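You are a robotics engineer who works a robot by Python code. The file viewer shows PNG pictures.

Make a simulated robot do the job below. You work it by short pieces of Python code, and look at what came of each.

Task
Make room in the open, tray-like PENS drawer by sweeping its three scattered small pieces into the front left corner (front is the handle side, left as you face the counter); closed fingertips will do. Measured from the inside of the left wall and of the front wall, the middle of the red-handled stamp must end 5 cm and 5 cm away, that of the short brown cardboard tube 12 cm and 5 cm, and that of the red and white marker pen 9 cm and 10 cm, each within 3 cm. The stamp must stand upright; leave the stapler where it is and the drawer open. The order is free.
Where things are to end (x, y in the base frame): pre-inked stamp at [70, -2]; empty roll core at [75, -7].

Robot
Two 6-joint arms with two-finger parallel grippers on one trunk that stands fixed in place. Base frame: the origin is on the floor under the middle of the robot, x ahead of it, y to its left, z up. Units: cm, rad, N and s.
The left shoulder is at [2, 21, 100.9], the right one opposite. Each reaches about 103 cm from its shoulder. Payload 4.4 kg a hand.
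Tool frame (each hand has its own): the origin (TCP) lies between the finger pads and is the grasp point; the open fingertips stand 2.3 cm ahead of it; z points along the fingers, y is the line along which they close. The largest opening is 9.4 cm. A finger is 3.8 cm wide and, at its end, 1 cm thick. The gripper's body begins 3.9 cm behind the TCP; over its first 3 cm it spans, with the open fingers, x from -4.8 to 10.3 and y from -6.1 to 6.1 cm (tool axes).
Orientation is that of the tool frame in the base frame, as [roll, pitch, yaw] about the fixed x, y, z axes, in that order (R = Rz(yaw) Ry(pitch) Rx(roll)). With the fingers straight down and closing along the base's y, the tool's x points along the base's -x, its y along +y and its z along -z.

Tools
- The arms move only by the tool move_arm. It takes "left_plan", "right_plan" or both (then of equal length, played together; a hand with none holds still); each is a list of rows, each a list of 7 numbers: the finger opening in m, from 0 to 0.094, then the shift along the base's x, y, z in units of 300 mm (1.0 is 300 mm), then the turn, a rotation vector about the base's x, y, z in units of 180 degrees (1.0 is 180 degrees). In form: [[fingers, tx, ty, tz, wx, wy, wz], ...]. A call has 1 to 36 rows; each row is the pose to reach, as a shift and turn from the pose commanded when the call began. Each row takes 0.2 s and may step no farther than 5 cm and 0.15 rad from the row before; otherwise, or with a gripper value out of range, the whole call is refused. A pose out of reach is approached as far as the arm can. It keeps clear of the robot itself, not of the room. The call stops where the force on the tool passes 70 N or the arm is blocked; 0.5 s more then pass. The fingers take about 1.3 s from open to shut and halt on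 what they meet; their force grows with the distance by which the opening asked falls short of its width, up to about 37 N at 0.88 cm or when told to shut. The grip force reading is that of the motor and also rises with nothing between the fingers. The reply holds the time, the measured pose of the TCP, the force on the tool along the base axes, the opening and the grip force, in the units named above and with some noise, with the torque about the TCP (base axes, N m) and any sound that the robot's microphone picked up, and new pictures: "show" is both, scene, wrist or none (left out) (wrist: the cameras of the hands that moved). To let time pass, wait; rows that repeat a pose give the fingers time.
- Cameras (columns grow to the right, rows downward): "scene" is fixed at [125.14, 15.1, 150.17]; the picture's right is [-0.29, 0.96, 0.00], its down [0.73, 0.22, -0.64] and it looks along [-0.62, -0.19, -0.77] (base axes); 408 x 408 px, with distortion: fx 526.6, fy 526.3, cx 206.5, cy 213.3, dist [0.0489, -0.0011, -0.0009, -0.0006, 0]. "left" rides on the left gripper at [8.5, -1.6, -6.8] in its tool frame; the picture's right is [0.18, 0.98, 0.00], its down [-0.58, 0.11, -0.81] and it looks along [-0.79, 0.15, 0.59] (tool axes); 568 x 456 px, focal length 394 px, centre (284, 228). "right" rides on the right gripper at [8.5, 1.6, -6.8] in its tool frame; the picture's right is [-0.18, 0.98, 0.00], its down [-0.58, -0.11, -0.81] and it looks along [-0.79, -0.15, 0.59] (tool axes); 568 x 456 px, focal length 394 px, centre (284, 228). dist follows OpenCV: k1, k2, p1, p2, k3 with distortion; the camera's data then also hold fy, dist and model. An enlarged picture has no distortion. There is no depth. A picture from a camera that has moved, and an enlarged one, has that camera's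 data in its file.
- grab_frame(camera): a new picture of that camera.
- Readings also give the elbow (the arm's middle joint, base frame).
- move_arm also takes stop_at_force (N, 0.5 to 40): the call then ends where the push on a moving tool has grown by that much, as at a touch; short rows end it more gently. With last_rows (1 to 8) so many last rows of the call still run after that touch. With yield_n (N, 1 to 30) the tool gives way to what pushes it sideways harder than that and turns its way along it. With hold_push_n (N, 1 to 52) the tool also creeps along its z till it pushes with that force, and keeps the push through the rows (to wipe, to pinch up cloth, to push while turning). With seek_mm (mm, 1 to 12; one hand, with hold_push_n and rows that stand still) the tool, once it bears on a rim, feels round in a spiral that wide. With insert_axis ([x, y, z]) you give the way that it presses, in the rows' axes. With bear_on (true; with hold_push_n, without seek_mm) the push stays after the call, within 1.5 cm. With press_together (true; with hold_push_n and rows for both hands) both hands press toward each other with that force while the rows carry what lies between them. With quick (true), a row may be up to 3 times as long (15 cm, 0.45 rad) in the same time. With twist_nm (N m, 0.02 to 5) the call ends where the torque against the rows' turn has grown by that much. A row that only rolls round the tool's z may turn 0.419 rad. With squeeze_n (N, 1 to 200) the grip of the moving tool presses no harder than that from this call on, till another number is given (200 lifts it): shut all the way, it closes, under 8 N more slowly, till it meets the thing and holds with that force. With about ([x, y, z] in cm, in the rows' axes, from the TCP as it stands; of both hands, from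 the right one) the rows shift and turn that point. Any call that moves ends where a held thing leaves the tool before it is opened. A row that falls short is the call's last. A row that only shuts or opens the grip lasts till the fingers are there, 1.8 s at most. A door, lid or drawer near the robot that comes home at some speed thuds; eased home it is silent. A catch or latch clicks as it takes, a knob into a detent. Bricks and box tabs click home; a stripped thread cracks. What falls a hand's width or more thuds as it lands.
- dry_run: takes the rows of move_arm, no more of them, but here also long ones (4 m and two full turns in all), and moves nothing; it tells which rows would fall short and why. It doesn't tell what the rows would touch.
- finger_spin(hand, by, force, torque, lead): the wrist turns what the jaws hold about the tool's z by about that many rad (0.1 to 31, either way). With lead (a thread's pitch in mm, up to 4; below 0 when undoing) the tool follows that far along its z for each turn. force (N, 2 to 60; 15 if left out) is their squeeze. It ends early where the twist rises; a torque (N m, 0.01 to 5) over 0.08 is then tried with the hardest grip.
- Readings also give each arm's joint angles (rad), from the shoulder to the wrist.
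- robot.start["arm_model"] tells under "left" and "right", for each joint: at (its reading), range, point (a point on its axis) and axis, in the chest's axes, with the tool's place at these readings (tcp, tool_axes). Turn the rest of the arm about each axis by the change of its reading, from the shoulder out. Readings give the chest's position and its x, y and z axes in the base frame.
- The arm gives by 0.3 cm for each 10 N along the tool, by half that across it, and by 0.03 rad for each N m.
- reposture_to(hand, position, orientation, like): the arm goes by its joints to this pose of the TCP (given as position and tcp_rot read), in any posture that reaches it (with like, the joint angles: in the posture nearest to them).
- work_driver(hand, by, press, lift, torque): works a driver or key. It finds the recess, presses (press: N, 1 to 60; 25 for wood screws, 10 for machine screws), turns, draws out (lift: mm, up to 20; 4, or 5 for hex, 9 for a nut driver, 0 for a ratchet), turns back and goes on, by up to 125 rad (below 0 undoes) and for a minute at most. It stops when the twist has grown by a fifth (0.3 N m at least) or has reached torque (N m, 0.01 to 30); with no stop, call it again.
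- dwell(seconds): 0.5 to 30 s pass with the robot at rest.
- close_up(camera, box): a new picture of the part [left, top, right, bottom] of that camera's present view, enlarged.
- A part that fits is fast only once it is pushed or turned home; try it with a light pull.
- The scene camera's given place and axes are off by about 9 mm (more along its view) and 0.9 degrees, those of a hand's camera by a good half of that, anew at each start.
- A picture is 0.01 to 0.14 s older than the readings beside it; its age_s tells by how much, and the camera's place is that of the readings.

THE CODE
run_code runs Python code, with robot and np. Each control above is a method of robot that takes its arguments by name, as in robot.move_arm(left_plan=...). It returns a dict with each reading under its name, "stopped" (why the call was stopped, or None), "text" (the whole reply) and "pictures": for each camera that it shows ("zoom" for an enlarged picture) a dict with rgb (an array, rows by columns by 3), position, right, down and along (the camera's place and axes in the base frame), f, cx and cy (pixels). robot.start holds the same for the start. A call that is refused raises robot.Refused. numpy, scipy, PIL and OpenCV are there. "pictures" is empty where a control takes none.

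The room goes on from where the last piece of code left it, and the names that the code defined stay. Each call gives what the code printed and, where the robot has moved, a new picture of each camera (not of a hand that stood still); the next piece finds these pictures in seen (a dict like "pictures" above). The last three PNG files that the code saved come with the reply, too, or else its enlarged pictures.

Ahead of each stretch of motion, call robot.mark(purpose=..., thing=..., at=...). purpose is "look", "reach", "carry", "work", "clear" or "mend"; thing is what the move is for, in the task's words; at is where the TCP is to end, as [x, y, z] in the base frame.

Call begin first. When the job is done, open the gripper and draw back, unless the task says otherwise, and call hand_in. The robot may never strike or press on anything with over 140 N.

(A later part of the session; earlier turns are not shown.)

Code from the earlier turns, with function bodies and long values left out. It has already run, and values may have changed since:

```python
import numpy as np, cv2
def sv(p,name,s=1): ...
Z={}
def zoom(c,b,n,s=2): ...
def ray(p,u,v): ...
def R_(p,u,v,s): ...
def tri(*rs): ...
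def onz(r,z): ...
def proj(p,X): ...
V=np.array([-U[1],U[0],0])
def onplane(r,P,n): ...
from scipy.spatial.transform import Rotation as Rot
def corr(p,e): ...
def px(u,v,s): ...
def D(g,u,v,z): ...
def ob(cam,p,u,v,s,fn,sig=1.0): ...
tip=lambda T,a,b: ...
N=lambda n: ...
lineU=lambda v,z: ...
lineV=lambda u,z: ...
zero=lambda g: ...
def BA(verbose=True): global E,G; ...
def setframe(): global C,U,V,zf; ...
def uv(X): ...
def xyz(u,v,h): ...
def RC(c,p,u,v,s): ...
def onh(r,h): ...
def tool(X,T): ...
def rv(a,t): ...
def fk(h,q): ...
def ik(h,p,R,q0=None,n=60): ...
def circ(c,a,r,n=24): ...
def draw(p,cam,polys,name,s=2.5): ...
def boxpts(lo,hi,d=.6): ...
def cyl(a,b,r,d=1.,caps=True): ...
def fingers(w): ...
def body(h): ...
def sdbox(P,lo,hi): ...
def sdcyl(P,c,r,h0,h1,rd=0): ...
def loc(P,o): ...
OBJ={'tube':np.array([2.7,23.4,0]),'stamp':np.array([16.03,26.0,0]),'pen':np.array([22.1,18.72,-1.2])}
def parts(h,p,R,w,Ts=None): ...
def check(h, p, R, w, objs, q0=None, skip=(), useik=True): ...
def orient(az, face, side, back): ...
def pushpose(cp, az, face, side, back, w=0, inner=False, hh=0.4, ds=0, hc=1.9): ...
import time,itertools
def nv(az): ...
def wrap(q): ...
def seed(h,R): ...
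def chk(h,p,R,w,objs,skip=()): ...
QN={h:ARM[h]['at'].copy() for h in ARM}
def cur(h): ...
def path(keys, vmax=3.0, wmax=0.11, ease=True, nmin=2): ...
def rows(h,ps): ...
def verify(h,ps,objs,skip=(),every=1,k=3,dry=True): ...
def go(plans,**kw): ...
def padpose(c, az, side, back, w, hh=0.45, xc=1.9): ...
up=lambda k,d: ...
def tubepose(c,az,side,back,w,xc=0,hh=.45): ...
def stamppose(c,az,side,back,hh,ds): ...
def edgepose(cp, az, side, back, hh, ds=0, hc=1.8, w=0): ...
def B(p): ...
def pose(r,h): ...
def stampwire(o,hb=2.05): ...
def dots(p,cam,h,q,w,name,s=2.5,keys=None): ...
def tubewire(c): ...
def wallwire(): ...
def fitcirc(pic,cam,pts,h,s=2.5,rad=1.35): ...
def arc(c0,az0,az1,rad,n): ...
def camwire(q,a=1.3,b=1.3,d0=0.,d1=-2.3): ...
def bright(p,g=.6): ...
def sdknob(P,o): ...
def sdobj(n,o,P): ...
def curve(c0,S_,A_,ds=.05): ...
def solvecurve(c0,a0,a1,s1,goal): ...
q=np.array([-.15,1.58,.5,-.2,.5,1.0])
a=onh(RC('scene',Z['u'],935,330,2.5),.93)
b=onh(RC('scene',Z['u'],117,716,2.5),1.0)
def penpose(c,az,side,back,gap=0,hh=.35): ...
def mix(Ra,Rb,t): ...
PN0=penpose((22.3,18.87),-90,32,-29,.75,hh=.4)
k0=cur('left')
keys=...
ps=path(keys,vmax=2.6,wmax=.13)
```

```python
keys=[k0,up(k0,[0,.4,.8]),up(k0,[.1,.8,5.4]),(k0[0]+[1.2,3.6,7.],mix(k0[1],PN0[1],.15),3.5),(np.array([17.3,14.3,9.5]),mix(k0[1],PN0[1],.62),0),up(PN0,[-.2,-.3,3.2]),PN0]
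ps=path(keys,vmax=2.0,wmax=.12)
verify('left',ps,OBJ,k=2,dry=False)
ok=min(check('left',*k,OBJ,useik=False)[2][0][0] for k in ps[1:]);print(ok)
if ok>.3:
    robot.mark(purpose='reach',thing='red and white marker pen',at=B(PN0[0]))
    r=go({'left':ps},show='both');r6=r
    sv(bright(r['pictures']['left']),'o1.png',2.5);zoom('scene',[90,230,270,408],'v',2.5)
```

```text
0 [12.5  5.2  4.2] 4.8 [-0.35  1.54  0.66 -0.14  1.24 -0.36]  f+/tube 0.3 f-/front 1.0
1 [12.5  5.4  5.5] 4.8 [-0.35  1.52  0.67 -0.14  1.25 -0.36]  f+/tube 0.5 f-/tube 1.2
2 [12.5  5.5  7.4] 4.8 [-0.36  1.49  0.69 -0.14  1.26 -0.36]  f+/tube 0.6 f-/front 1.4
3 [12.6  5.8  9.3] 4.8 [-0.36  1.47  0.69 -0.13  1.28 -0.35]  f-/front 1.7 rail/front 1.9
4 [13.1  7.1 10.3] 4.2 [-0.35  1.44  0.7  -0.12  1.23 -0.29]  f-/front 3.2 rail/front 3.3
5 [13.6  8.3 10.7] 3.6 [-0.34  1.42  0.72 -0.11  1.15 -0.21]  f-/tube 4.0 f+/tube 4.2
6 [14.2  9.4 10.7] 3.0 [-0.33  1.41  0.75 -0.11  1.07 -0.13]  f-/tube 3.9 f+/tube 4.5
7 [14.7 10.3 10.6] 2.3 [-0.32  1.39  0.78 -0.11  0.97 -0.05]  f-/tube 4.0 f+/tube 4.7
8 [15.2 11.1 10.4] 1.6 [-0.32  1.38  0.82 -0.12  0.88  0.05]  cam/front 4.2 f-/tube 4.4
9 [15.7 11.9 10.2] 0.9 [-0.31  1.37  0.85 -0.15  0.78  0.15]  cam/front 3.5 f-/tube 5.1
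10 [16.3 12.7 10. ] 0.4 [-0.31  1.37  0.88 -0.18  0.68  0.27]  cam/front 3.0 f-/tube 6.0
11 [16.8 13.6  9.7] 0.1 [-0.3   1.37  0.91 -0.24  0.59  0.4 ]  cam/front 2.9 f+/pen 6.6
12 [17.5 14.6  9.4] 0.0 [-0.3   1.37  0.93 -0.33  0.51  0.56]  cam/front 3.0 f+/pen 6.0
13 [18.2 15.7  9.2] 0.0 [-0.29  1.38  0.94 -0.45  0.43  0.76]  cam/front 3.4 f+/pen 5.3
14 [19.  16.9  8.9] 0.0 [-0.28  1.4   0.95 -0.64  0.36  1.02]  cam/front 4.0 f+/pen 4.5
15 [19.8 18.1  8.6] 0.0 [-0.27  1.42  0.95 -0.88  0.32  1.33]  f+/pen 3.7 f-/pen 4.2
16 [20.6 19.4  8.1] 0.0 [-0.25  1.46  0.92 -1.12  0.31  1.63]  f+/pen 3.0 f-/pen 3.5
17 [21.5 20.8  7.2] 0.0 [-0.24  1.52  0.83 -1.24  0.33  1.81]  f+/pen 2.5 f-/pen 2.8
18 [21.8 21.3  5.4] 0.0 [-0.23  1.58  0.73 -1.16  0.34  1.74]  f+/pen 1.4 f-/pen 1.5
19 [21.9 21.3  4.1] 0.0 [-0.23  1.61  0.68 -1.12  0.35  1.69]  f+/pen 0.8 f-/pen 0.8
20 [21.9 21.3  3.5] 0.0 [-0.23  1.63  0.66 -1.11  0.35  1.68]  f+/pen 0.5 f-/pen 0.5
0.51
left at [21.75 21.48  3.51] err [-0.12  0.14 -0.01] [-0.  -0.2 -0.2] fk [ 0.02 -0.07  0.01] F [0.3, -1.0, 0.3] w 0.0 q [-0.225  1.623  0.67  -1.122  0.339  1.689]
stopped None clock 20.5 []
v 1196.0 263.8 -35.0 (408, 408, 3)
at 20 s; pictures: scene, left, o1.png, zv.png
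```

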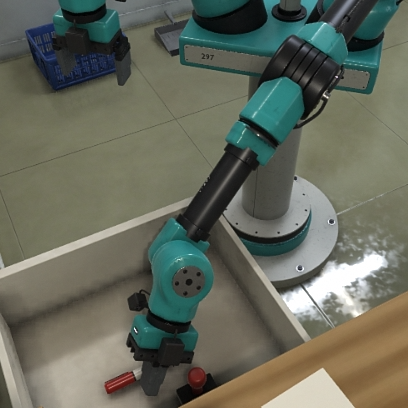

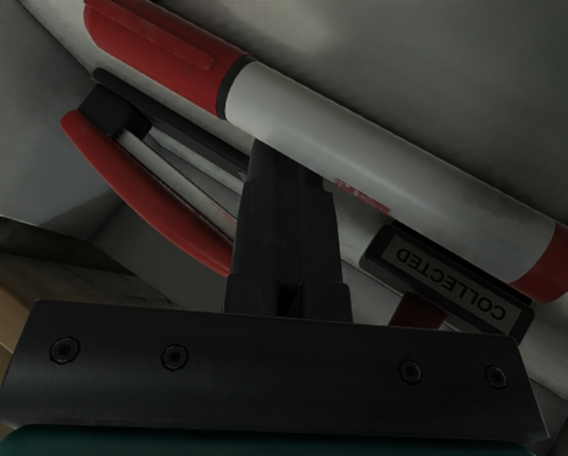

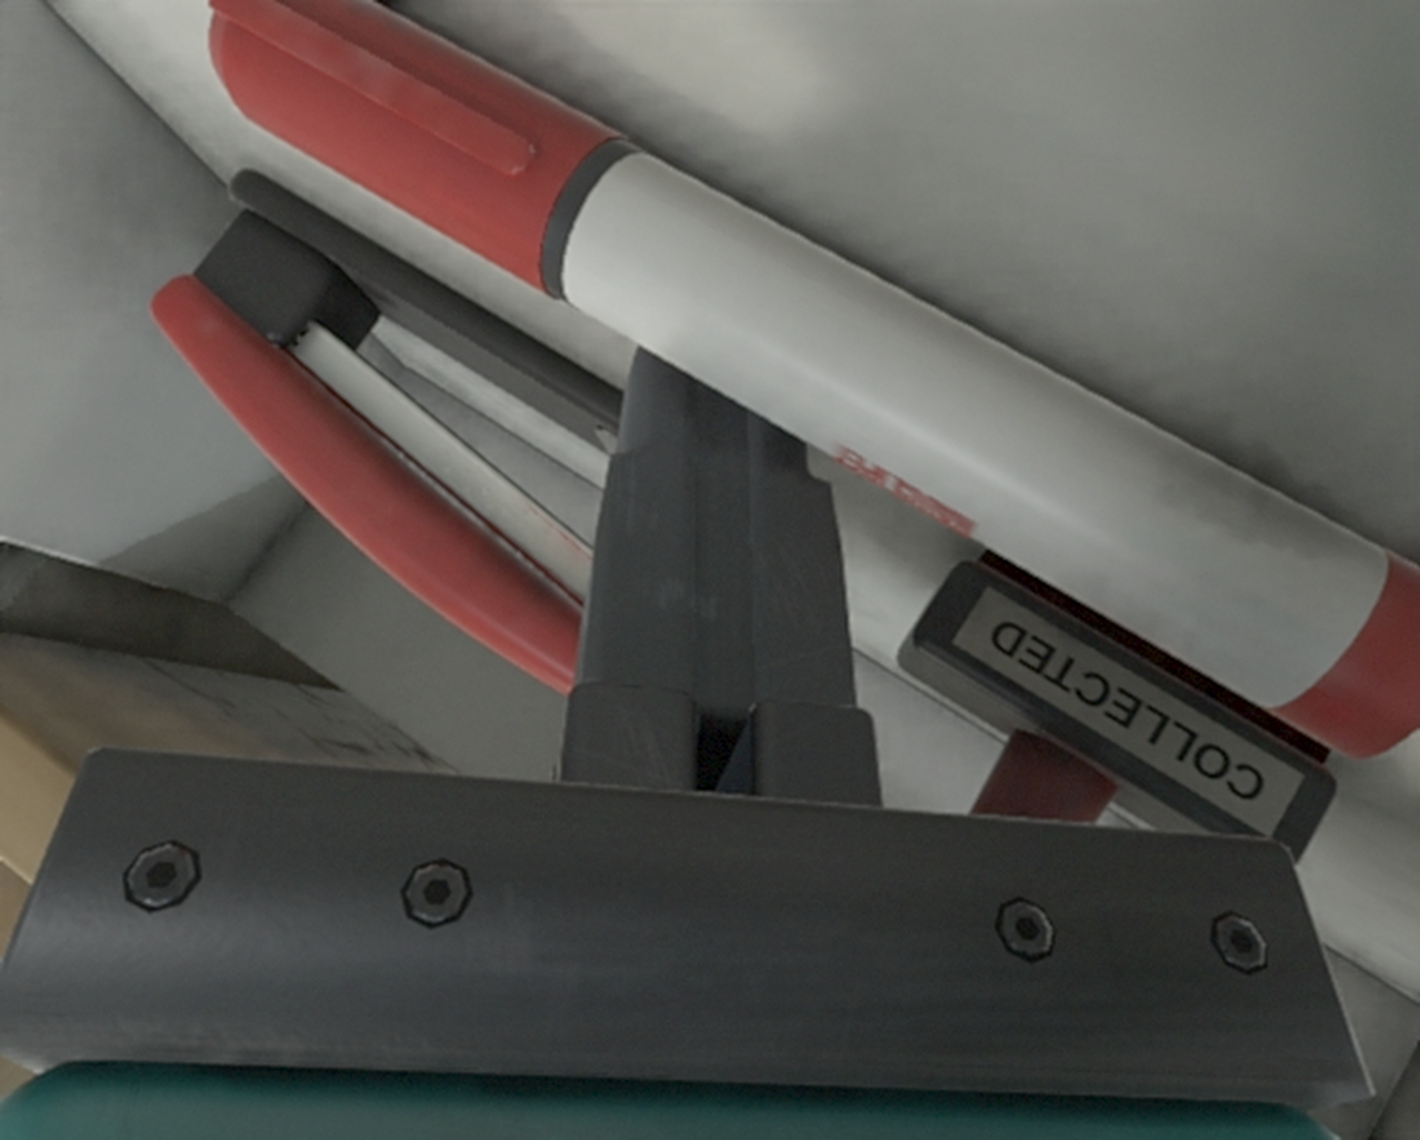

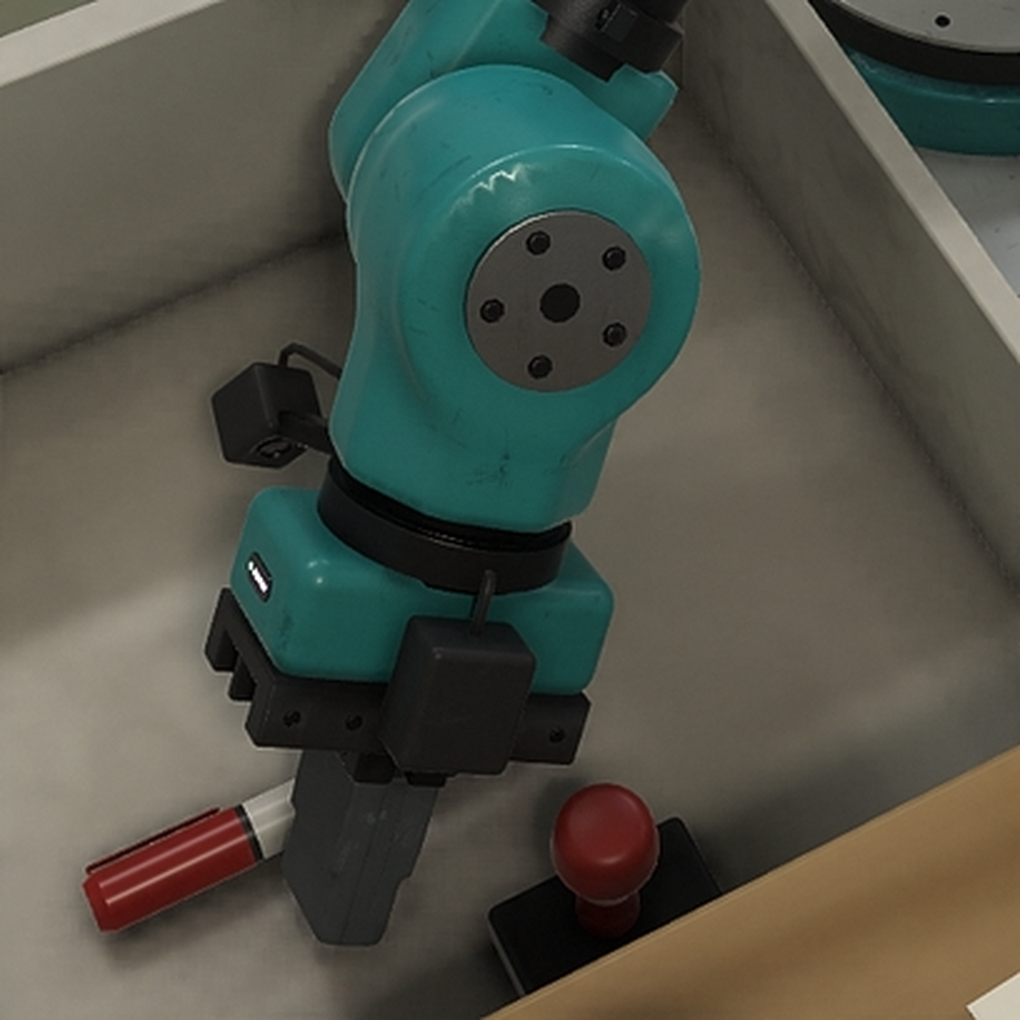

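```python
pic=r6['pictures']['left']
print('label',[uv(onplane(RC('left',pic,*a,2.5),xyz(0,24.39,0),V)) for a in [(1303,773),(950,642)]],uv(G['lB']),uv(G['lC']))
print('pen sil',[uv(onplane(RC('left',pic,*a,2.5),xyz(0,18.87,0),V)) for a in [(900,290),(800,440)]])
print('stapler',[uv(onplane(RC('left',pic,*a,2.5),xyz(0,28.6,0),V)) for a in [(232,185),(620,395),(570,692),(815,450),(850,640),(870,720)]])
PK=[penpose((22.3,18.6),-90,32,-27),penpose((22.3,16.5),-90,33,-19),penpose((22.3,15.),-90,35,-13)]
PE=penpose((22.3,10.9),-90,37,0)
ps=path([cur('left')]+PK,vmax=.5)
verify('left',ps,{k:OBJ[k] for k in('tube','stamp','knob')},every=2,dry=False)
robot.mark(purpose='work',thing='red and white marker pen',at=B(PE[0]))
r=go({'left':ps},show='both',stop_at_force=5);r7=r
sv(bright(r['pictures']['left']),'o1.png',2);zoom('scene',[70,290,190,408],'v',2)
```

```text
label [array([13.7 , 24.39,  0.67]), array([18.68, 24.39,  1.7 ])] [13.55 24.39  0.76] [18.53 24.38  1.72]
pen sil [array([21.14, 18.87,  0.01]), array([21.14, 18.87,  1.86])]
stapler [array([37.24, 28.6 ,  0.54]), array([26.73, 28.6 ,  0.07]), array([24.08, 28.6 ,  5.64]), array([22.69, 28.6 , -1.02]), array([20.08, 28.6 ,  1.86]), array([18.97, 28.6 ,  2.94])]
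0 [21.9 21.2  3.5] 0.0 [-0.23  1.63  0.66 -1.11  0.35  1.68]  rail/knob 1.5 box/knob 1.8 teal/knob 2.2
2 [21.9 20.4  3.4] 0.0 [-0.24  1.61  0.69 -1.05  0.34  1.66]  box/knob 2.2 rail/knob 2.3 w4/front 2.5
4 [21.9 19.4  3.4] 0.0 [-0.25  1.61  0.66 -0.81  0.37  1.48]  box/knob 2.6 w4/front 2.6 fore/front 2.8
6 [21.8 18.4  3.3] 0.0 [-0.27  1.62  0.61 -0.56  0.41  1.29]  w4/front 2.8 box/knob 3.0 rail/floor 3.1
8 [21.8 17.5  3.2] 0.0 [-0.27  1.61  0.59 -0.38  0.42  1.16]  rail/floor 3.0 w4/front 3.2 box/knob 3.3
9 [21.7 17.4  3.2] 0.0 [-0.27  1.61  0.59 -0.35  0.43  1.14]  rail/floor 3.0 w4/front 3.4 box/knob 3.4
left at [21.8  17.38  3.2 ] err [ 0.06 -0.02 -0.  ] [0.5 0.1 0. ] fk [0.03 0.03 0.03] F [-0.2, -0.4, 0.7] w 0.0 q [-0.269  1.611  0.588 -0.367  0.424  1.15 ]
stopped None clock 22.9 []
v 1797.8 463.8 -257.4 (408, 408, 3)
at 23 s; pictures: scene, left, o1.png, zv.png
```

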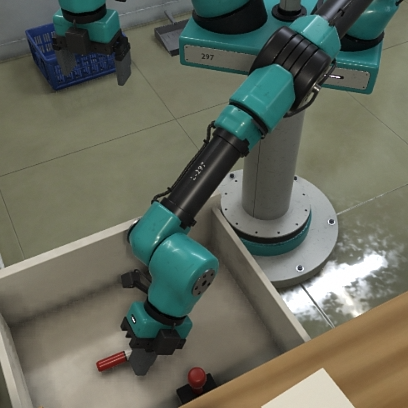

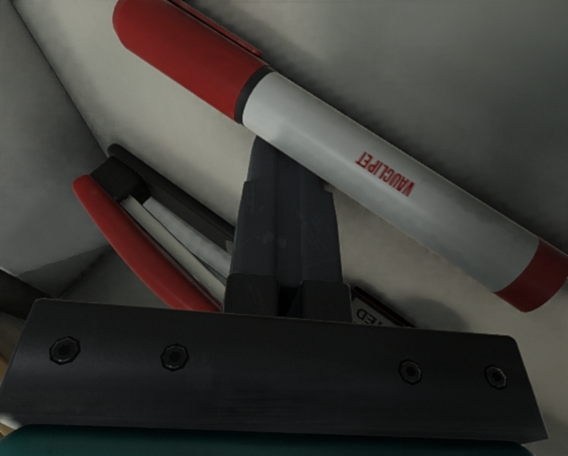

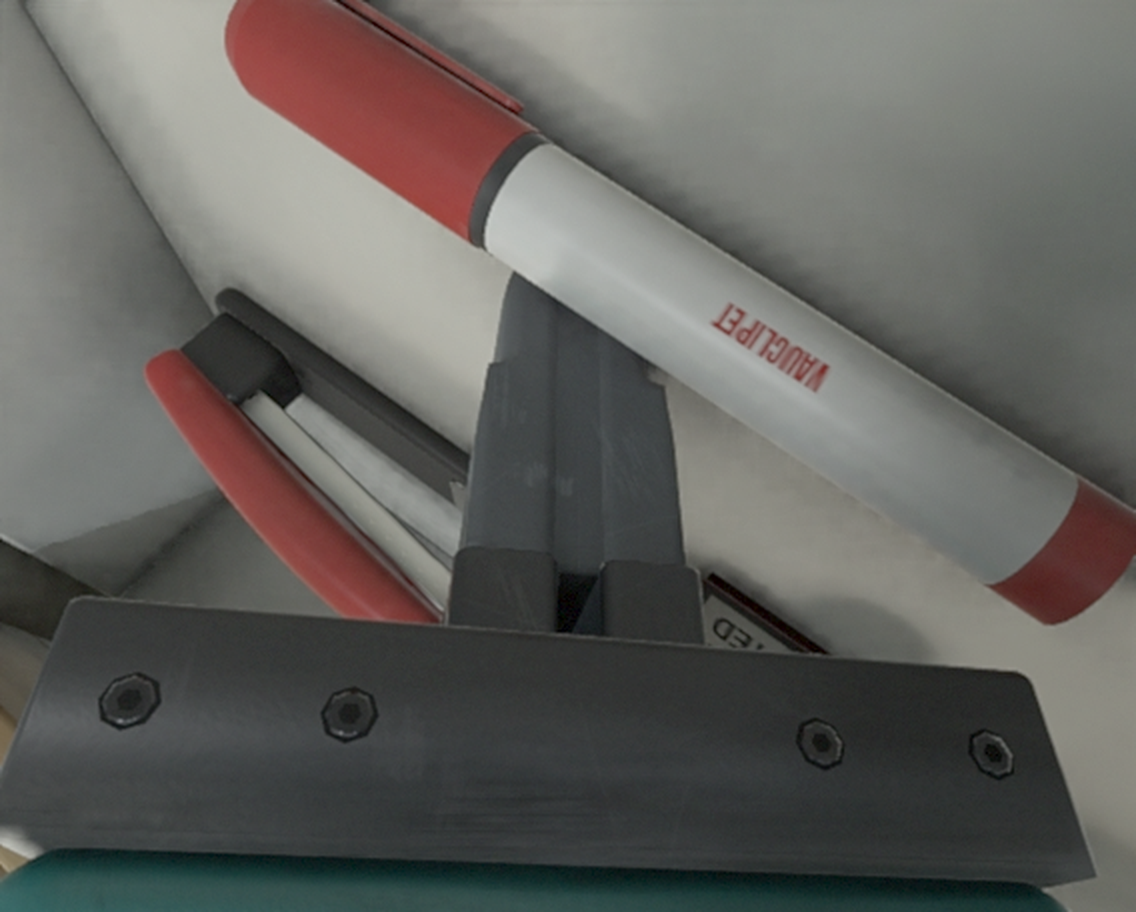

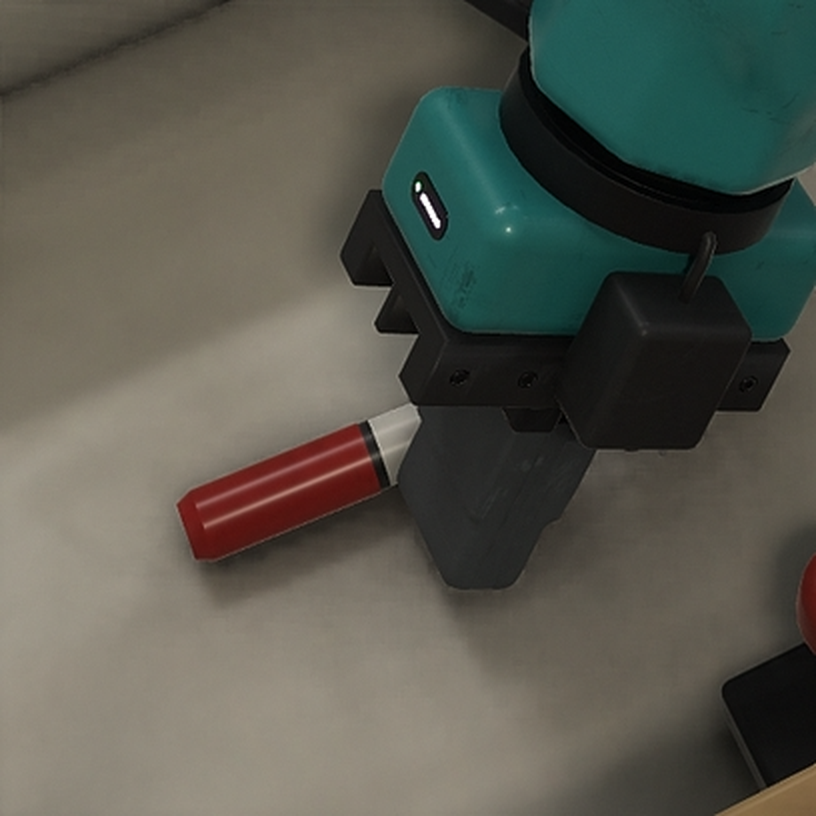

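```python
print(onh(RC('scene',Z['v'],187,530,2),1),onh(RC('scene',Z['v'],376,455,2),1))
PE=penpose((22.3,10.5),-90,36,0)
ps=path([cur('left'),penpose((22.3,13.),-90,36,-7),PE],vmax=.5)
verify('left',ps,{k:OBJ[k] for k in('tube','stamp','knob')},every=3,dry=False)
r=go({'left':ps},show='both',stop_at_force=5);r8=r
sv(bright(r['pictures']['left']),'o1.png',2);zoom('scene',[65,265,185,385],'v',2)
```

```text
[28.8  14.64  1.  ] [23.99 14.94  1.  ]
0 [21.7 17.3  3.2] 0.0 [-0.27  1.61  0.59 -0.34  0.43  1.13]  rail/floor 3.0 w4/front 3.4 box/knob 3.5
3 [21.7 16.   3.1] 0.0 [-0.27  1.6   0.58 -0.2   0.46  1.05]  rail/floor 3.0 cam/front 3.3 w4/front 4.0
6 [21.7 14.7  3. ] 0.0 [-0.28  1.6   0.57 -0.08  0.5   0.99]  cam/front 2.4 rail/floor 3.1 cam/tube 4.7
9 [21.7 13.5  2.8] 0.0 [-0.28  1.6   0.56  0.    0.54  0.96]  cam/front 1.5 rail/floor 3.2 teal/tube 3.9
10 [21.7 13.4  2.8] 0.0 [-0.28  1.6   0.56  0.01  0.54  0.95]  cam/front 1.4 rail/floor 3.2 teal/tube 3.8
left at [21.72 13.3   2.92] err [ 0.02 -0.05  0.09] [ 0.3 -0.1  0.1] fk [-0.1   0.02 -0.18] F [-0.6, 0.7, 0.0] w 0.0 q [-0.279  1.592  0.581  0.007  0.527  0.958]
stopped None clock 25.7 []
v 1796.6 480.7 -175.9 (408, 408, 3)
at 26 s; pictures: scene, left, o1.png, zv.png
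```

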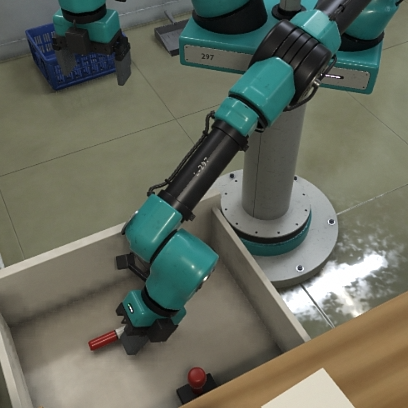

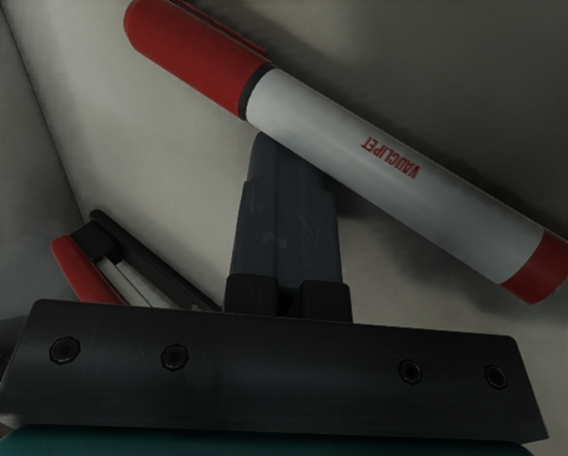

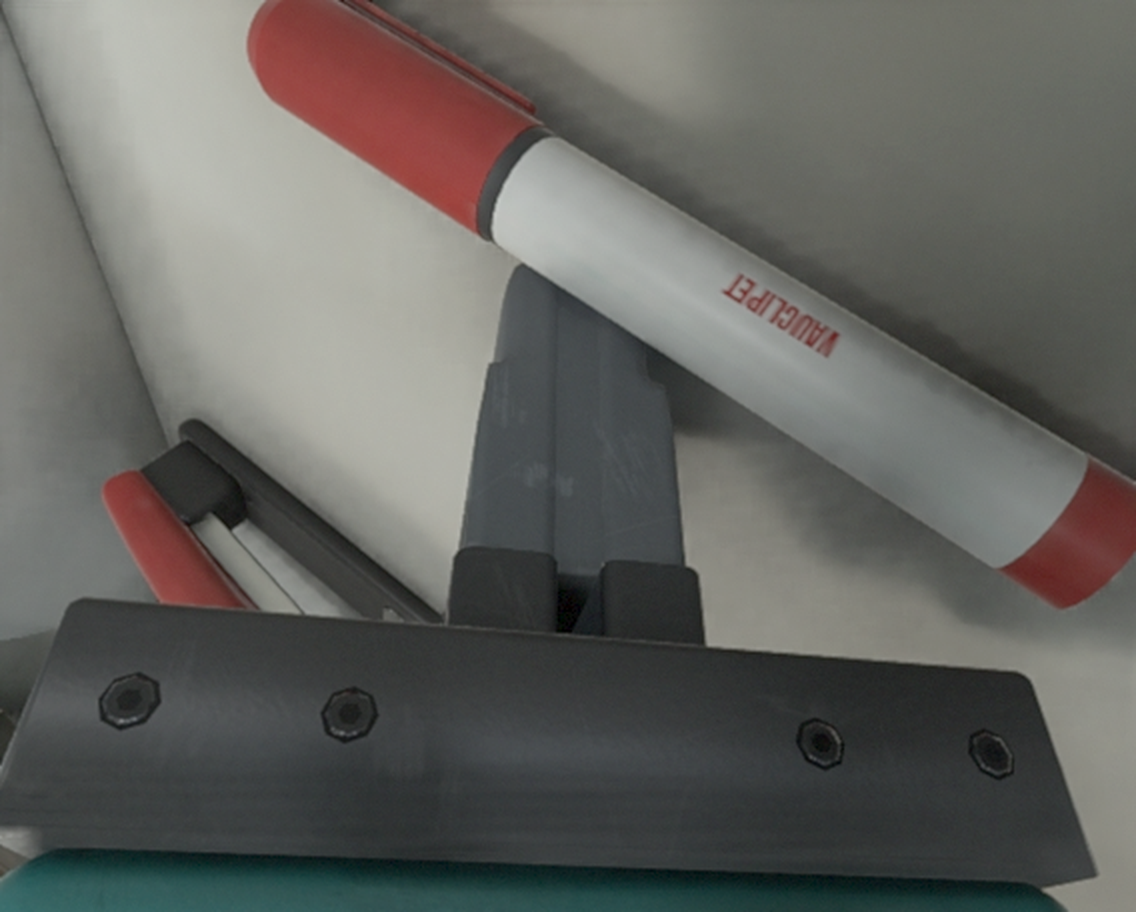

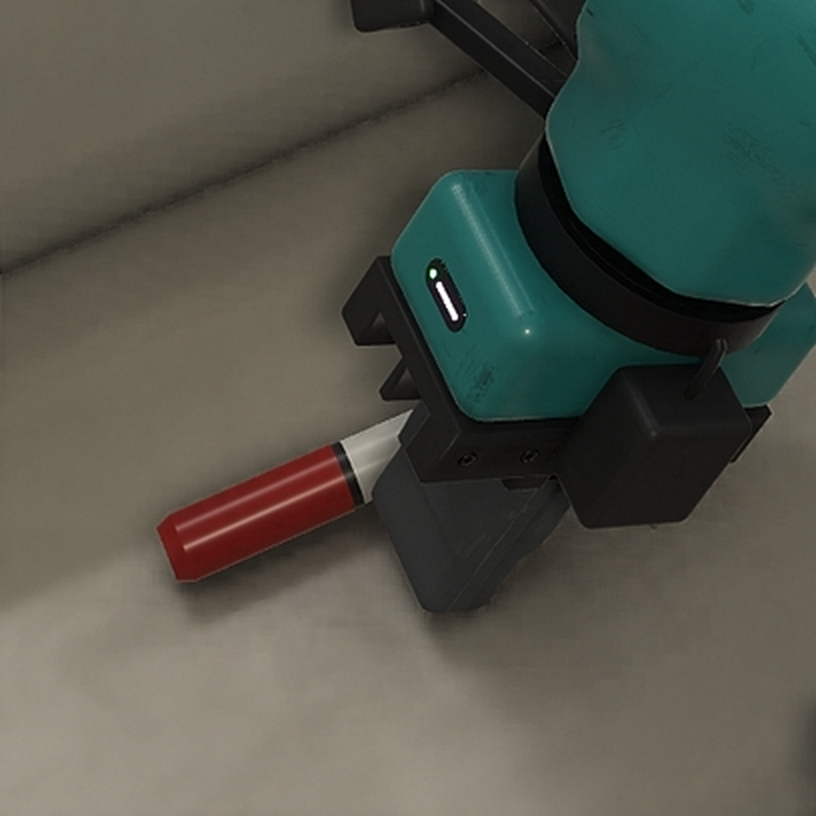

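```python
print(onh(RC('scene',Z['v'],168,555,2),1),onh(RC('scene',Z['v'],348,473,2),1),'stapler top',onh(RC('scene',Z['p'],245,985,2.5),5.8))
OBJ['pen']=np.array([22.2,10.5,0])
x,(cs,cc,ca)=solvecurve(OBJ['stamp'][:2],-87,-118,9.5,(5.3,5.3));print(x)
SS=[0,2.5,5,7.5,10,12.5,15,17.5,20,22,24.1]
SIDE=[42,41.5,41.5,41.5,41,40,37,31,24,20,18]
BACK=[-15,-13,-12,-10.5,-8,-3,3,8,12,14,14]
HH=[.8,.8,.8,.8,.75,.7,.6,.5,.4,.35,.35]
DS=[.6,.6,.6,.6,.55,.45,.4,.35,.3,.3,.3]
def spose(s,gap=0,cv=None):
    cs_,cc_,ca_=cv or (cs,cc,ca);f=lambda A:np.interp(s,SS,A)
    c=np.array([np.interp(s,cs_,cc_[:,0]),np.interp(s,cs_,cc_[:,1])]);az=np.interp(s,cs_,ca_)
    return edgepose(c-(1.6+gap)*nv(az),az,f(SIDE),f(BACK),f(HH),f(DS),hc=2.0),np.r_[c,az+90]
def withstamp(o): d=dict(OBJ);d['stamp']=d['knob']=o;return d
FD=np.vstack([boxpts([1.9,0,.5],[1.9,1.05,2.3],.05),boxpts([1.9,0,-2.5],[1.9,1.3,.5],.05)]);FD=np.vstack([FD,FD*[1,-1,1]])
def patch(k,o):
    L=loc(FD@k[1].T+k[0],o);L=L[L[:,2]<2.0];L=L[L[:,1]<L[:,1].min()+.04];return np.round([L[:,0].min(),L[:,0].max(),L[:,1].min(),L[:,2].min(),L[:,2].max()],2)
q=QN['left']
for s in SS:
    k,o=spose(s);q,err,c=check('left',*k,withstamp(o),q0=q,skip=['stamp']);print(s,o.round(1),q.round(2),round(err,2),'patch',patch(k,o),' '.join('%s/%s %.1f'%(a,b,c) for c,a,b in c[:4]))
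ST0=spose(0,.5)[0];print(ST0[0])
k0=cur('left')
keys=[k0,up(k0,[-.6,1.6,.4]),(np.array([14.,19.,5.3]),mix(k0[1],ST0[1],.5),0),(np.array([11.,24.8,5.9]),ST0[1],0),(np.array([11.9,ST0[0][1]-.3,5.7]),ST0[1],0),up(ST0,[-1.6,.1,1.2]),ST0]
ps=path(keys,vmax=1.8)
verify('left',ps,OBJ,k=4)
```

```text
[28.76 10.57  1.  ] [23.94 10.53  1.  ] stapler top [24.42 28.74  5.8 ]
[  24.02611218 -135.82149848]
0 [16. 26.  3.] [-0.11  1.55  0.55 -0.03  0.37  0.72] 0.0 patch [-2.02  0.77  1.6   1.85  2.  ] f-/knob 0.3 rail/knob 0.7 f+/knob 0.8 w5/Lwall 0.8
2.5 [16.  23.5 -5.2] [-0.11  1.56  0.5   0.17  0.5   0.46] 0.0 patch [-2.01  0.79  1.6   1.83  2.  ] f-/knob 0.3 rail/knob 0.7 f+/knob 0.8 w5/Lwall 0.9
5 [ 15.6  21.1 -13.3] [-0.11  1.55  0.5   0.29  0.59  0.26] 0.0 patch [-2.01  0.79  1.6   1.81  2.  ] f-/knob 0.3 rail/knob 0.7 f+/knob 0.8 w5/Lwall 0.9
7.5 [ 14.8  18.7 -21.5] [-0.11  1.54  0.51  0.37  0.7   0.11] 0.0 patch [-2.01  0.75  1.6   1.78  2.  ] f-/knob 0.4 rail/knob 0.7 f+/knob 0.8 w5/Lwall 0.9
10 [ 13.8  16.4 -28.6] [-0.11  1.54  0.52  0.4   0.81  0.03] 0.0 patch [-1.95  0.88  1.6   1.71  2.  ] f-/knob 0.4 rail/knob 0.6 f+/knob 0.8 w5/Lwall 1.2
12.5 [ 12.5  14.3 -31.7] [-0.12  1.52  0.56  0.4   0.88  0.05] 0.0 patch [-1.86  1.08  1.6   1.24  2.  ] f-/knob 0.5 rail/knob 0.6 f+/knob 0.8 w5/Lwall 1.3
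15 [ 11.1  12.2 -34.7] [-0.14  1.52  0.57  0.34  0.99  0.12] 0.0 patch [-0.97  0.6   1.6   0.8   1.56] f-/knob 0.7 f+/knob 0.8 rail/knob 0.8 cam/Lwall 2.0
17.5 [  9.7  10.2 -37.8] [-0.17  1.52  0.59  0.24  1.08  0.2 ] 0.0 patch [-0.5   0.12  1.6   1.03  1.31] f+/knob 0.9 f-/knob 0.9 rail/knob 1.1 f-/pen 2.4
20 [  8.1   8.2 -40.9] [-0.21  1.51  0.63  0.13  1.15  0.27] 0.0 patch [-0.42  0.07  1.6   1.19  1.37] f+/knob 0.9 f-/knob 0.9 rail/knob 1.2 f-/tube 2.4
22 [  6.7   6.7 -43.3] [-0.23  1.48  0.71  0.07  1.16  0.28] 0.0 patch [-0.55 -0.07  1.58  1.27  1.43] f+/knob 0.9 f-/knob 0.9 rail/knob 1.4 f-/tube 2.2
24.1 [  5.3   5.3 -45.8] [-0.25  1.43  0.85  0.03  1.11  0.27] 0.0 patch [-0.63 -0.1   1.58  1.27  1.42] f+/knob 0.9 f-/knob 0.9 cam/front 1.2 cam/Lwall 1.2
[14.47304953 29.586486    3.62139564]
0 [21.6 13.9  2.9] 0.0 [-0.27  1.6   0.55  0.02  0.56  0.95]  f+/pen 0.5 f-/pen 0.5 rail/pen 1.4 cam/front 1.9
1 [21.1 15.   3.2] 0.0 [-0.26  1.6   0.53  0.03  0.58  0.93]  f+/pen 1.6 f-/pen 1.6 rail/pen 2.2 cam/front 3.1
2 [19.8 16.1  3.7] 0.0 [-0.24  1.55  0.62  0.03  0.53  0.9 ]  f+/pen 2.7 f-/pen 2.8 rail/pen 3.7 box/knob 3.7
3 [18.2 16.8  4.2] 0.0 [-0.23  1.49  0.75  0.02  0.44  0.89]  box/knob 3.3 f+/pen 3.6 f-/pen 3.7 rail/floor 4.4
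4 [16.6 17.4  4.7] 0.0 [-0.22  1.43  0.87 -0.    0.35  0.88]  box/knob 3.5 cam/tube 4.3 f+/pen 4.3 w5/Lwall 4.4
5 [15.1 18.2  5.1] 0.0 [-0.21  1.39  0.97 -0.04  0.26  0.89]  w5/Lwall 3.7 box/knob 4.1 f+/stamp 4.2 neck/Lwall 4.4
6 [13.7 19.3  5.4] 0.0 [-0.19  1.36  1.04 -0.09  0.19  0.91]  f+/stamp 3.1 neck/Lwall 3.3 w5/Lwall 3.3 f-/knob 3.4
7 [12.6 20.7  5.6] 0.0 [-0.17  1.33  1.1  -0.21  0.12  0.99]  f+/stamp 2.0 f-/knob 2.2 neck/Lwall 2.4 teal/Lwall 2.5
8 [11.7 22.2  5.8] 0.0 [-0.16  1.33  1.1  -0.16  0.09  0.9 ] ERR 0.49 f-/knob 1.4 neck/Lwall 1.6 teal/Lwall 1.6 f+/stamp 1.8
9 [11.1 23.9  5.9] 0.0 [-0.14  1.33  1.08 -0.12  0.08  0.84] ERR 0.79 teal/Lwall 0.9 neck/Lwall 1.0 f-/knob 1.4 f+/stamp 1.8
10 [11.  25.7  5.9] 0.0 [-0.12  1.34  1.04 -0.2   0.09  0.9 ]  teal/Lwall 0.8 neck/Lwall 0.9 f-/knob 1.5 f+/stamp 1.5
11 [11.3 27.5  5.9] 0.0 [-0.11  1.38  0.92 -0.06  0.18  0.75]  teal/Lwall 1.1 neck/Lwall 1.1 f-/knob 1.3 f+/stamp 1.3
12 [11.8 29.1  5.7] 0.0 [-0.09  1.42  0.79 -0.01  0.26  0.69]  box/counter 0.9 f+/stamp 1.0 neck/Lwall 1.4 f-/knob 1.4
13 [13.  29.7  4.7] 0.0 [-0.09  1.49  0.65 -0.01  0.33  0.69]  f+/stamp 0.8 f-/stamp 0.9 box/counter 1.0 f-/knob 1.2
14 [14.  29.6  3.9] 0.0 [-0.1   1.55  0.55 -0.02  0.37  0.7 ]  f+/stamp 0.5 f-/stamp 0.6 f-/knob 0.8 w5/Lwall 0.9
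15 [14.5 29.6  3.6] 0.0 [-0.1   1.57  0.5  -0.02  0.4   0.71]  f+/stamp 0.4 f-/stamp 0.5 rail/knob 0.6 f-/knob 0.6
left hand would fall short: row 9, 10 (row 9: the arm can't take that pose from this posture; short by 0.5 cm and 0.017 rad; another posture of the arm reaches the last pose)
at 26 s; pictures: scene
```

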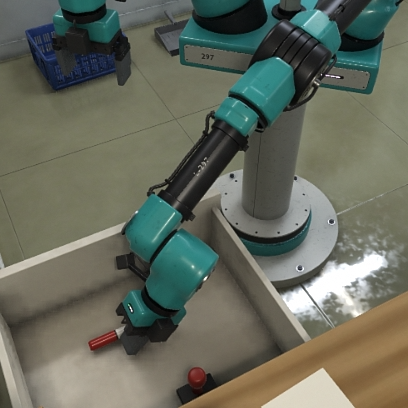

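```python
SIDE=[42,41.5,41.5,41.5,41,40,38,34,29,24,20]
BACK=[-15,-13,-12,-10.5,-8,-3,2,6,10,13,14]
HH=[.72,.72,.72,.72,.7,.65,.55,.45,.35,.33,.33]
DS=[.5]*11
ST0=spose(0,.5)[0]
O=lambda az,s,b:orient(az,'+x',s,b)[0]
keys=[k0,up(k0,[-.7,1.5,.3]),(np.array([13.6,19.4,4.2]),O(-89,31,-5),0),(np.array([10.2,24.8,4.5]),O(-88,30,-9),0),(np.array([10.9,28.7,4.7]),O(-87,34,-13),0),(ST0[0]+[-1.7,.25,.8],O(-87,39,-15),0),ST0]
ps=path(keys,vmax=1.7)
verify('left',ps,OBJ,k=4)
```

```text
0 [21.5 13.8  2.9] 0.0 [-0.27  1.6   0.55  0.02  0.55  0.95]  f+/pen 0.4 f-/pen 0.4 rail/pen 1.4 cam/front 1.9
1 [21.  14.9  3.1] 0.0 [-0.26  1.59  0.54  0.03  0.57  0.93]  f+/pen 1.4 f-/pen 1.5 rail/pen 2.1 cam/front 3.0
2 [19.8 16.   3.4] 0.0 [-0.25  1.56  0.6   0.02  0.55  0.91]  f+/pen 2.6 f-/pen 2.6 rail/pen 3.5 rail/floor 3.8
3 [18.3 16.8  3.6] 0.0 [-0.23  1.51  0.69 -0.01  0.51  0.93]  box/knob 3.2 f+/pen 3.4 f-/pen 3.5 rail/floor 4.1
4 [16.8 17.5  3.8] 0.0 [-0.22  1.47  0.79 -0.07  0.46  0.96]  box/knob 2.9 cam/tube 4.1 f+/pen 4.2 f-/pen 4.2
5 [15.3 18.2  4. ] 0.0 [-0.21  1.43  0.87 -0.13  0.43  1.  ]  box/knob 3.0 f+/stamp 4.2 f-/stamp 4.2 cam/tube 4.2
6 [13.9 19.1  4.2] 0.0 [-0.2   1.4   0.93 -0.2   0.39  1.04]  f+/stamp 3.2 f-/stamp 3.2 box/knob 3.3 f-/knob 3.8
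7 [12.7 20.3  4.3] 0.0 [-0.18  1.39  0.96 -0.24  0.38  1.06]  f+/stamp 1.9 f-/stamp 2.0 f-/knob 3.0 f+/knob 3.4
8 [11.6 21.6  4.4] 0.0 [-0.17  1.37  0.99 -0.27  0.36  1.08]  f+/stamp 0.9 f-/stamp 0.9 teal/Lwall 2.4 f-/knob 2.5
9 [10.7 23.   4.4] 0.0 [-0.15  1.37  0.99 -0.3   0.36  1.08]  f-/stamp 1.1 f+/stamp 1.3 teal/Lwall 1.5 neck/Lwall 2.2
10 [10.2 24.7  4.5] 0.0 [-0.13  1.37  0.96 -0.32  0.37  1.08]  teal/Lwall 1.0 f-/stamp 1.1 f+/stamp 1.6 neck/Lwall 1.8
11 [10.3 26.3  4.6] 0.0 [-0.12  1.39  0.91 -0.32  0.37  1.06]  f-/stamp 0.9 teal/Lwall 1.1 f+/stamp 1.4 neck/Lwall 1.8
12 [10.6 28.   4.7] 0.0 [-0.11  1.41  0.85 -0.3   0.36  1.01]  f-/stamp 0.8 f+/stamp 1.1 teal/Lwall 1.2 neck/Lwall 1.8
13 [11.5 29.4  4.6] 0.0 [-0.1   1.45  0.76 -0.24  0.35  0.93]  f+/stamp 0.5 f-/stamp 0.5 box/counter 0.9 teal/Lwall 1.8
14 [13.1 29.9  4.3] 0.0 [-0.1   1.51  0.63 -0.11  0.37  0.79]  f+/stamp 0.8 f-/stamp 0.9 box/counter 1.2 f-/knob 1.5
15 [14.2 29.8  3.8] 0.0 [-0.1   1.56  0.52 -0.04  0.39  0.72]  f+/stamp 0.6 f-/stamp 0.7 rail/knob 0.8 f-/knob 0.9
16 [14.6 29.6  3.5] 0.0 [-0.1   1.58  0.49 -0.02  0.41  0.71]  f+/stamp 0.4 rail/knob 0.4 f-/stamp 0.5 f-/knob 0.6
every row is in reach
at 26 s; pictures: scene
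```

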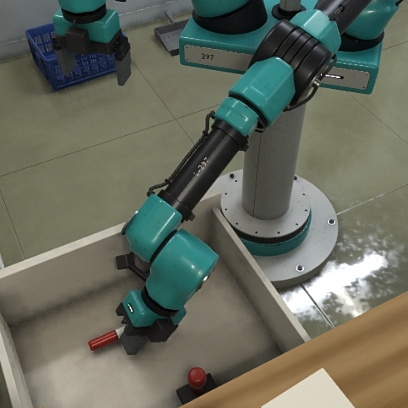

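```python
def path2(keys,speeds):
    # speeds: cm per row at evenly spread places of the way
    fine=[keys[0]]+path(keys,vmax=.05,wmax=.004,ease=False);n=len(fine)
    v=np.interp(np.linspace(0,1,n),np.linspace(0,1,len(speeds)),speeds);T=np.r_[0,np.cumsum(.05/v[1:])];m=int(np.ceil(T[-1]))
    return [fine[int(round(np.interp(T[-1]*(i+1)/m,T,np.arange(n))))] for i in range(m)]
HH=[.8,.8,.8,.8,.75,.7,.55,.45,.35,.33,.33];ST0=spose(0,.5)[0]
keys=[k0,up(k0,[-.7,1.5,.3]),(np.array([13.6,19.4,4.8]),O(-89,31,-5),0),(np.array([10.3,24.8,5.3]),O(-88,30,-9),0),(np.array([11.0,28.6,5.3]),O(-87,35,-14),0),(ST0[0]+[-1.6,.2,1.0],O(-87,39.5,-15),0),ST0]
ps=path2(keys,[.8,2.2,2.4,2.2,1.8,1.4,1.1,.9,.4])
verify('left',ps,OBJ,k=3,dry=False)
ok=min(check('left',*k,OBJ,useik=False)[2][0][0] for k in ps[1:]);d=robot.dry_run(left_plan=rows('left',ps))['text'];print(ok,d)
if ok>.3 and 'every row' in d:
    robot.mark(purpose='reach',thing='red-handled stamp',at=B(ST0[0]))
    r=go({'left':ps},show='both');r9=r
    draw(bright(r['pictures']['left']),'left',stampwire(OBJ['stamp']),'o1.png',2);zoom('scene',[150,270,300,408],'v',2.5)
```

```text
0 [21.3 14.3  3. ] 0.0 [-0.27  1.6   0.54  0.02  0.56  0.94]  f+/pen 0.9 f-/pen 0.9 rail/pen 1.7
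1 [20.5 15.4  3.3] 0.0 [-0.25  1.58  0.56  0.03  0.56  0.92]  f+/pen 2.0 f-/pen 2.1 rail/pen 2.8
2 [18.7 16.6  3.8] 0.0 [-0.24  1.52  0.67 -0.    0.52  0.92]  f+/pen 3.2 f-/pen 3.3 box/knob 3.3
3 [16.7 17.5  4.2] 0.0 [-0.22  1.46  0.8  -0.07  0.46  0.96]  box/knob 3.1 f+/pen 4.3 f-/pen 4.4
4 [14.7 18.5  4.6] 0.0 [-0.21  1.41  0.9  -0.16  0.41  1.02]  box/knob 3.4 f+/stamp 3.8 f-/stamp 3.9
5 [13.2 19.9  4.9] 0.0 [-0.19  1.38  0.96 -0.23  0.39  1.06]  f+/stamp 2.5 f-/stamp 2.7 f-/knob 3.2
6 [11.9 21.2  5.1] 0.0 [-0.17  1.36  0.99 -0.26  0.37  1.08]  f+/stamp 1.5 f-/stamp 1.6 f-/knob 2.5
7 [11.  22.5  5.2] 0.0 [-0.16  1.36  0.99 -0.29  0.37  1.08]  f+/stamp 1.6 f-/stamp 1.6 teal/Lwall 1.9
8 [10.5 23.8  5.3] 0.0 [-0.15  1.35  0.99 -0.31  0.37  1.09]  teal/Lwall 1.4 f-/stamp 1.8 f+/stamp 1.9
9 [10.3 25.1  5.3] 0.0 [-0.13  1.36  0.95 -0.33  0.38  1.08]  teal/Lwall 1.2 f-/stamp 1.7 f+/stamp 1.9
10 [10.4 26.2  5.3] 0.0 [-0.12  1.38  0.93 -0.34  0.36  1.07]  teal/Lwall 1.2 f-/stamp 1.5 f+/stamp 1.6
11 [10.6 27.3  5.3] 0.0 [-0.12  1.39  0.9  -0.35  0.34  1.06]  teal/Lwall 1.2 f-/stamp 1.4 f+/stamp 1.4
12 [10.9 28.3  5.3] 0.0 [-0.11  1.4   0.87 -0.33  0.32  1.03]  f+/stamp 1.2 f-/stamp 1.2 teal/Lwall 1.3
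13 [11.4 29.1  5.2] 0.0 [-0.1   1.43  0.82 -0.27  0.31  0.96]  f+/stamp 0.8 f-/stamp 0.9 box/counter 1.0
14 [12.1 29.5  5. ] 0.0 [-0.1   1.46  0.74 -0.19  0.33  0.88]  box/counter 0.7 f+/stamp 0.7 f-/stamp 0.9
15 [12.8 29.8  4.7] 0.0 [-0.1   1.49  0.67 -0.13  0.35  0.81]  box/counter 0.8 f+/stamp 0.9 f-/stamp 1.0
16 [13.3 29.8  4.4] 0.0 [-0.1   1.51  0.62 -0.09  0.36  0.77]  f+/stamp 0.8 f-/stamp 0.9 box/counter 1.1
17 [13.9 29.8  4.1] 0.0 [-0.1   1.54  0.56 -0.06  0.38  0.74]  f+/stamp 0.7 f-/stamp 0.8 f-/knob 1.0
18 [14.3 29.7  3.9] 0.0 [-0.1   1.56  0.52 -0.04  0.39  0.72]  f+/stamp 0.5 f-/stamp 0.6 f-/knob 0.8
19 [14.6 29.6  3.6] 0.0 [-0.1   1.58  0.49 -0.02  0.4   0.71]  f+/stamp 0.4 f-/stamp 0.5 rail/knob 0.5
0.39 every row is in reach
left at [14.37 29.67  3.62] err [-0.2   0.08 -0.  ] [ 0.1  0.  -0. ] fk [0.14 0.02 0.  ] F [-0.1, -0.6, -0.8] w 0.0 q [-0.101  1.578  0.492 -0.026  0.401  0.71 ]
stopped None clock 30.1 []
v 1434.1 153.7 -137.0 (408, 408, 3)
at 30 s; pictures: scene, left, o1.png, zv.png
```

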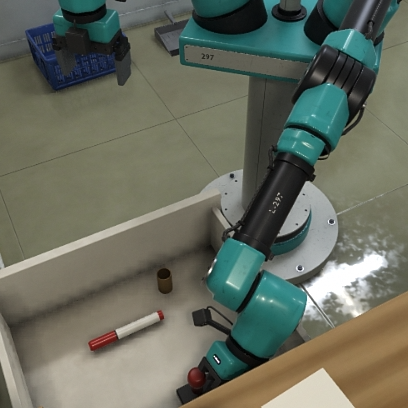

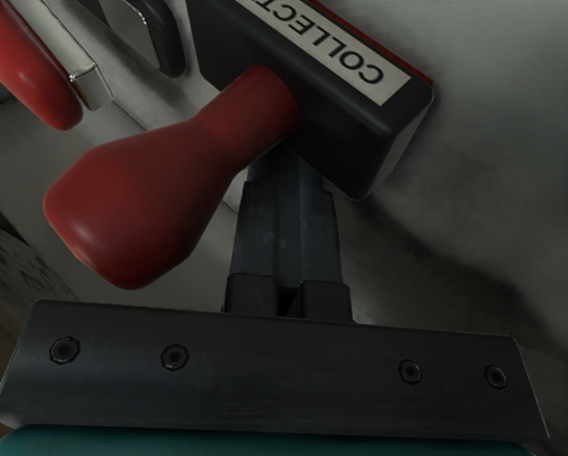

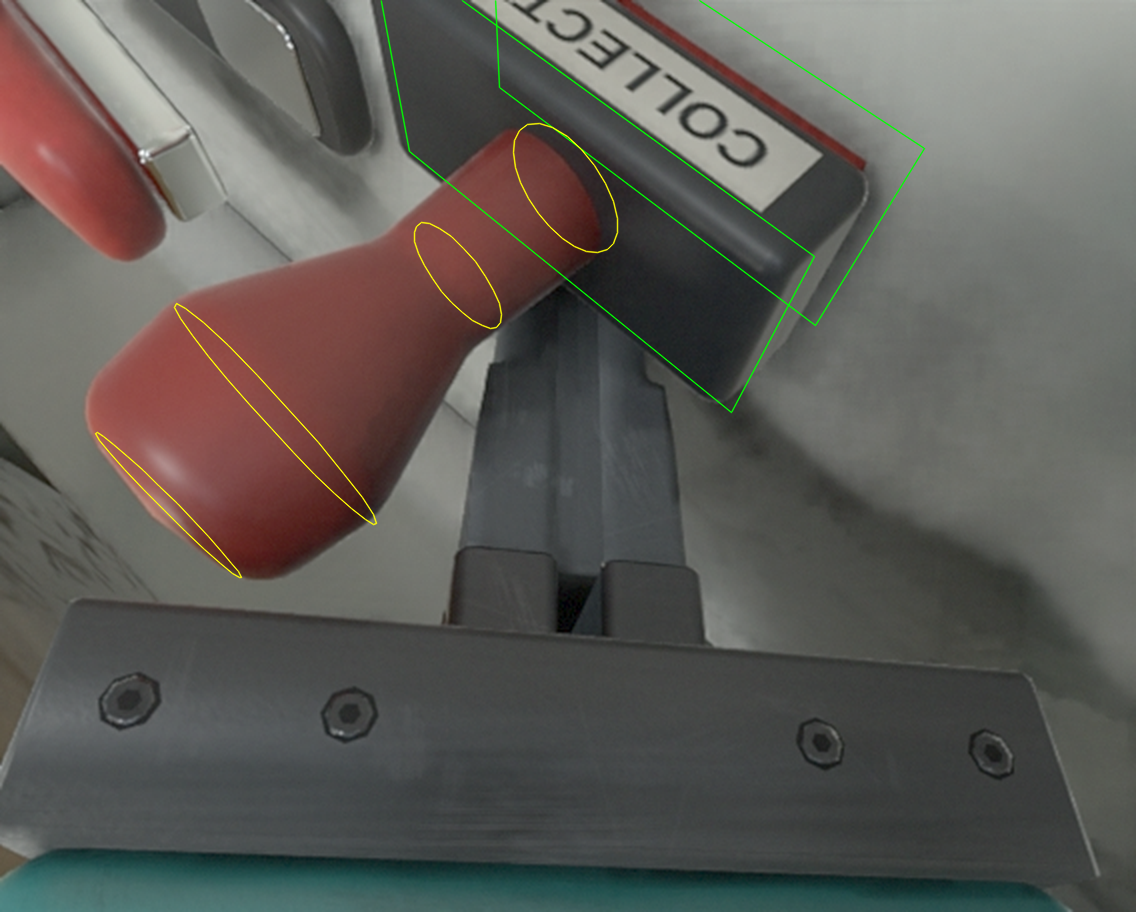

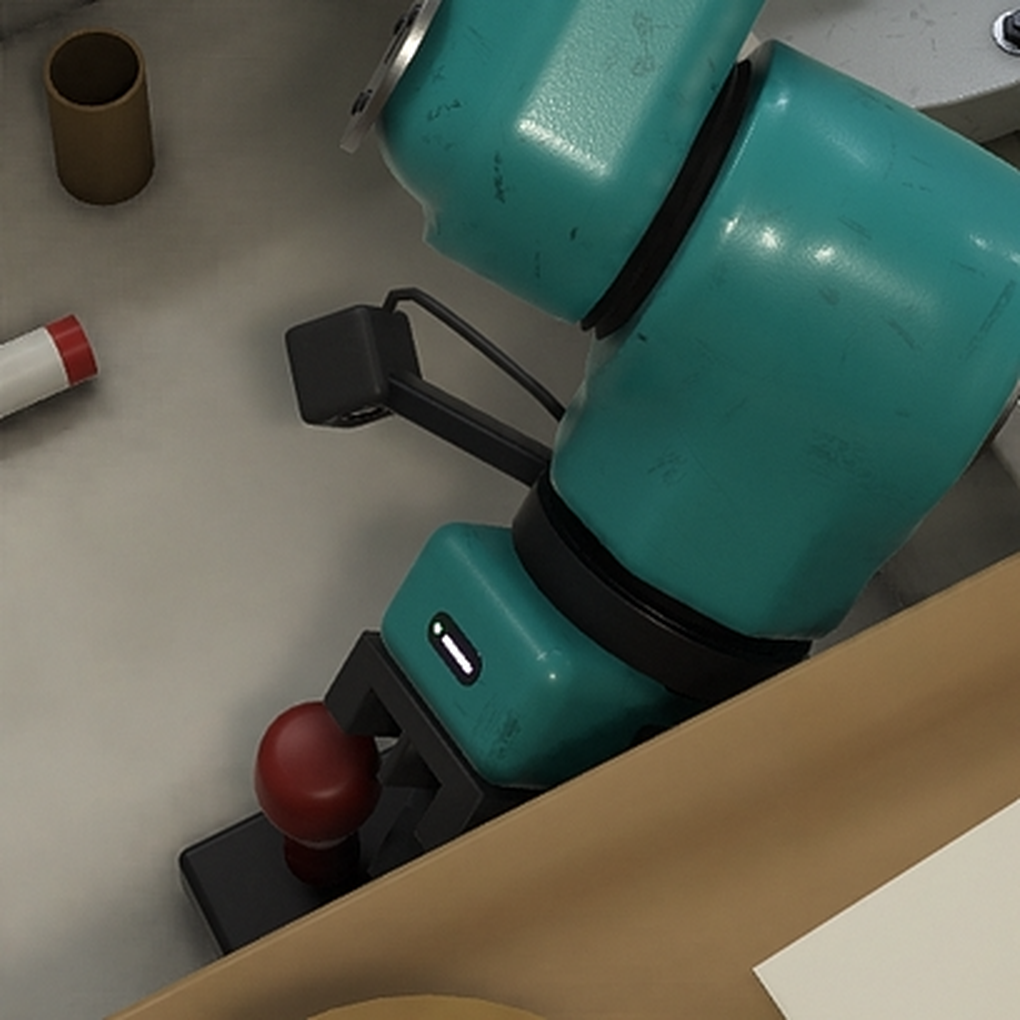

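```python
print('tube',onh(RC('scene',Z['v'],95,68,2.5),4.73),'pen L',onh(RC('scene',Z['v'],85,345,2.5),.93))
def sweep(s0,s1,step,cv=None):
    n=int(np.ceil((s1-s0)/step))+1;v=np.ones(n);v[0]=v[-1]=.5
    return [spose(s,0,cv)[0] for s in s0+(s1-s0)*np.cumsum(v)/v.sum()]
robot.mark(purpose='work',thing='red-handled stamp',at=B(spose(cs[-1])[0][0]))
ps=[spose(0,.25)[0],spose(0,0)[0]]+sweep(0,5,.45)
r=go({'left':ps},show='both',stop_at_force=6);r10=r
draw(bright(r['pictures']['left']),'left',stampwire(spose(5)[1],2.2),'o1.png',2);p=robot.close_up(camera='scene',box=[140,300,250,408])['pictures']['zoom'];draw(p,'scene',stampwire(spose(5)[1],2.2),'o2.png',2)
```

```text
tube [12.27  5.22  4.73] pen L [15.26 10.59  0.93]
left at [15.04 24.42  3.53] err [-0.07 -0.06 -0.03] [-0.  -0.2  0.2] fk [ 0.08 -0.03 -0.04] F [-0.7, 0.7, 0.1] w 0.0 q [-0.11   1.552  0.503  0.295  0.586  0.264]
stopped None clock 33.6 []
at 34 s; pictures: scene, left, o1.png, o2.png
```

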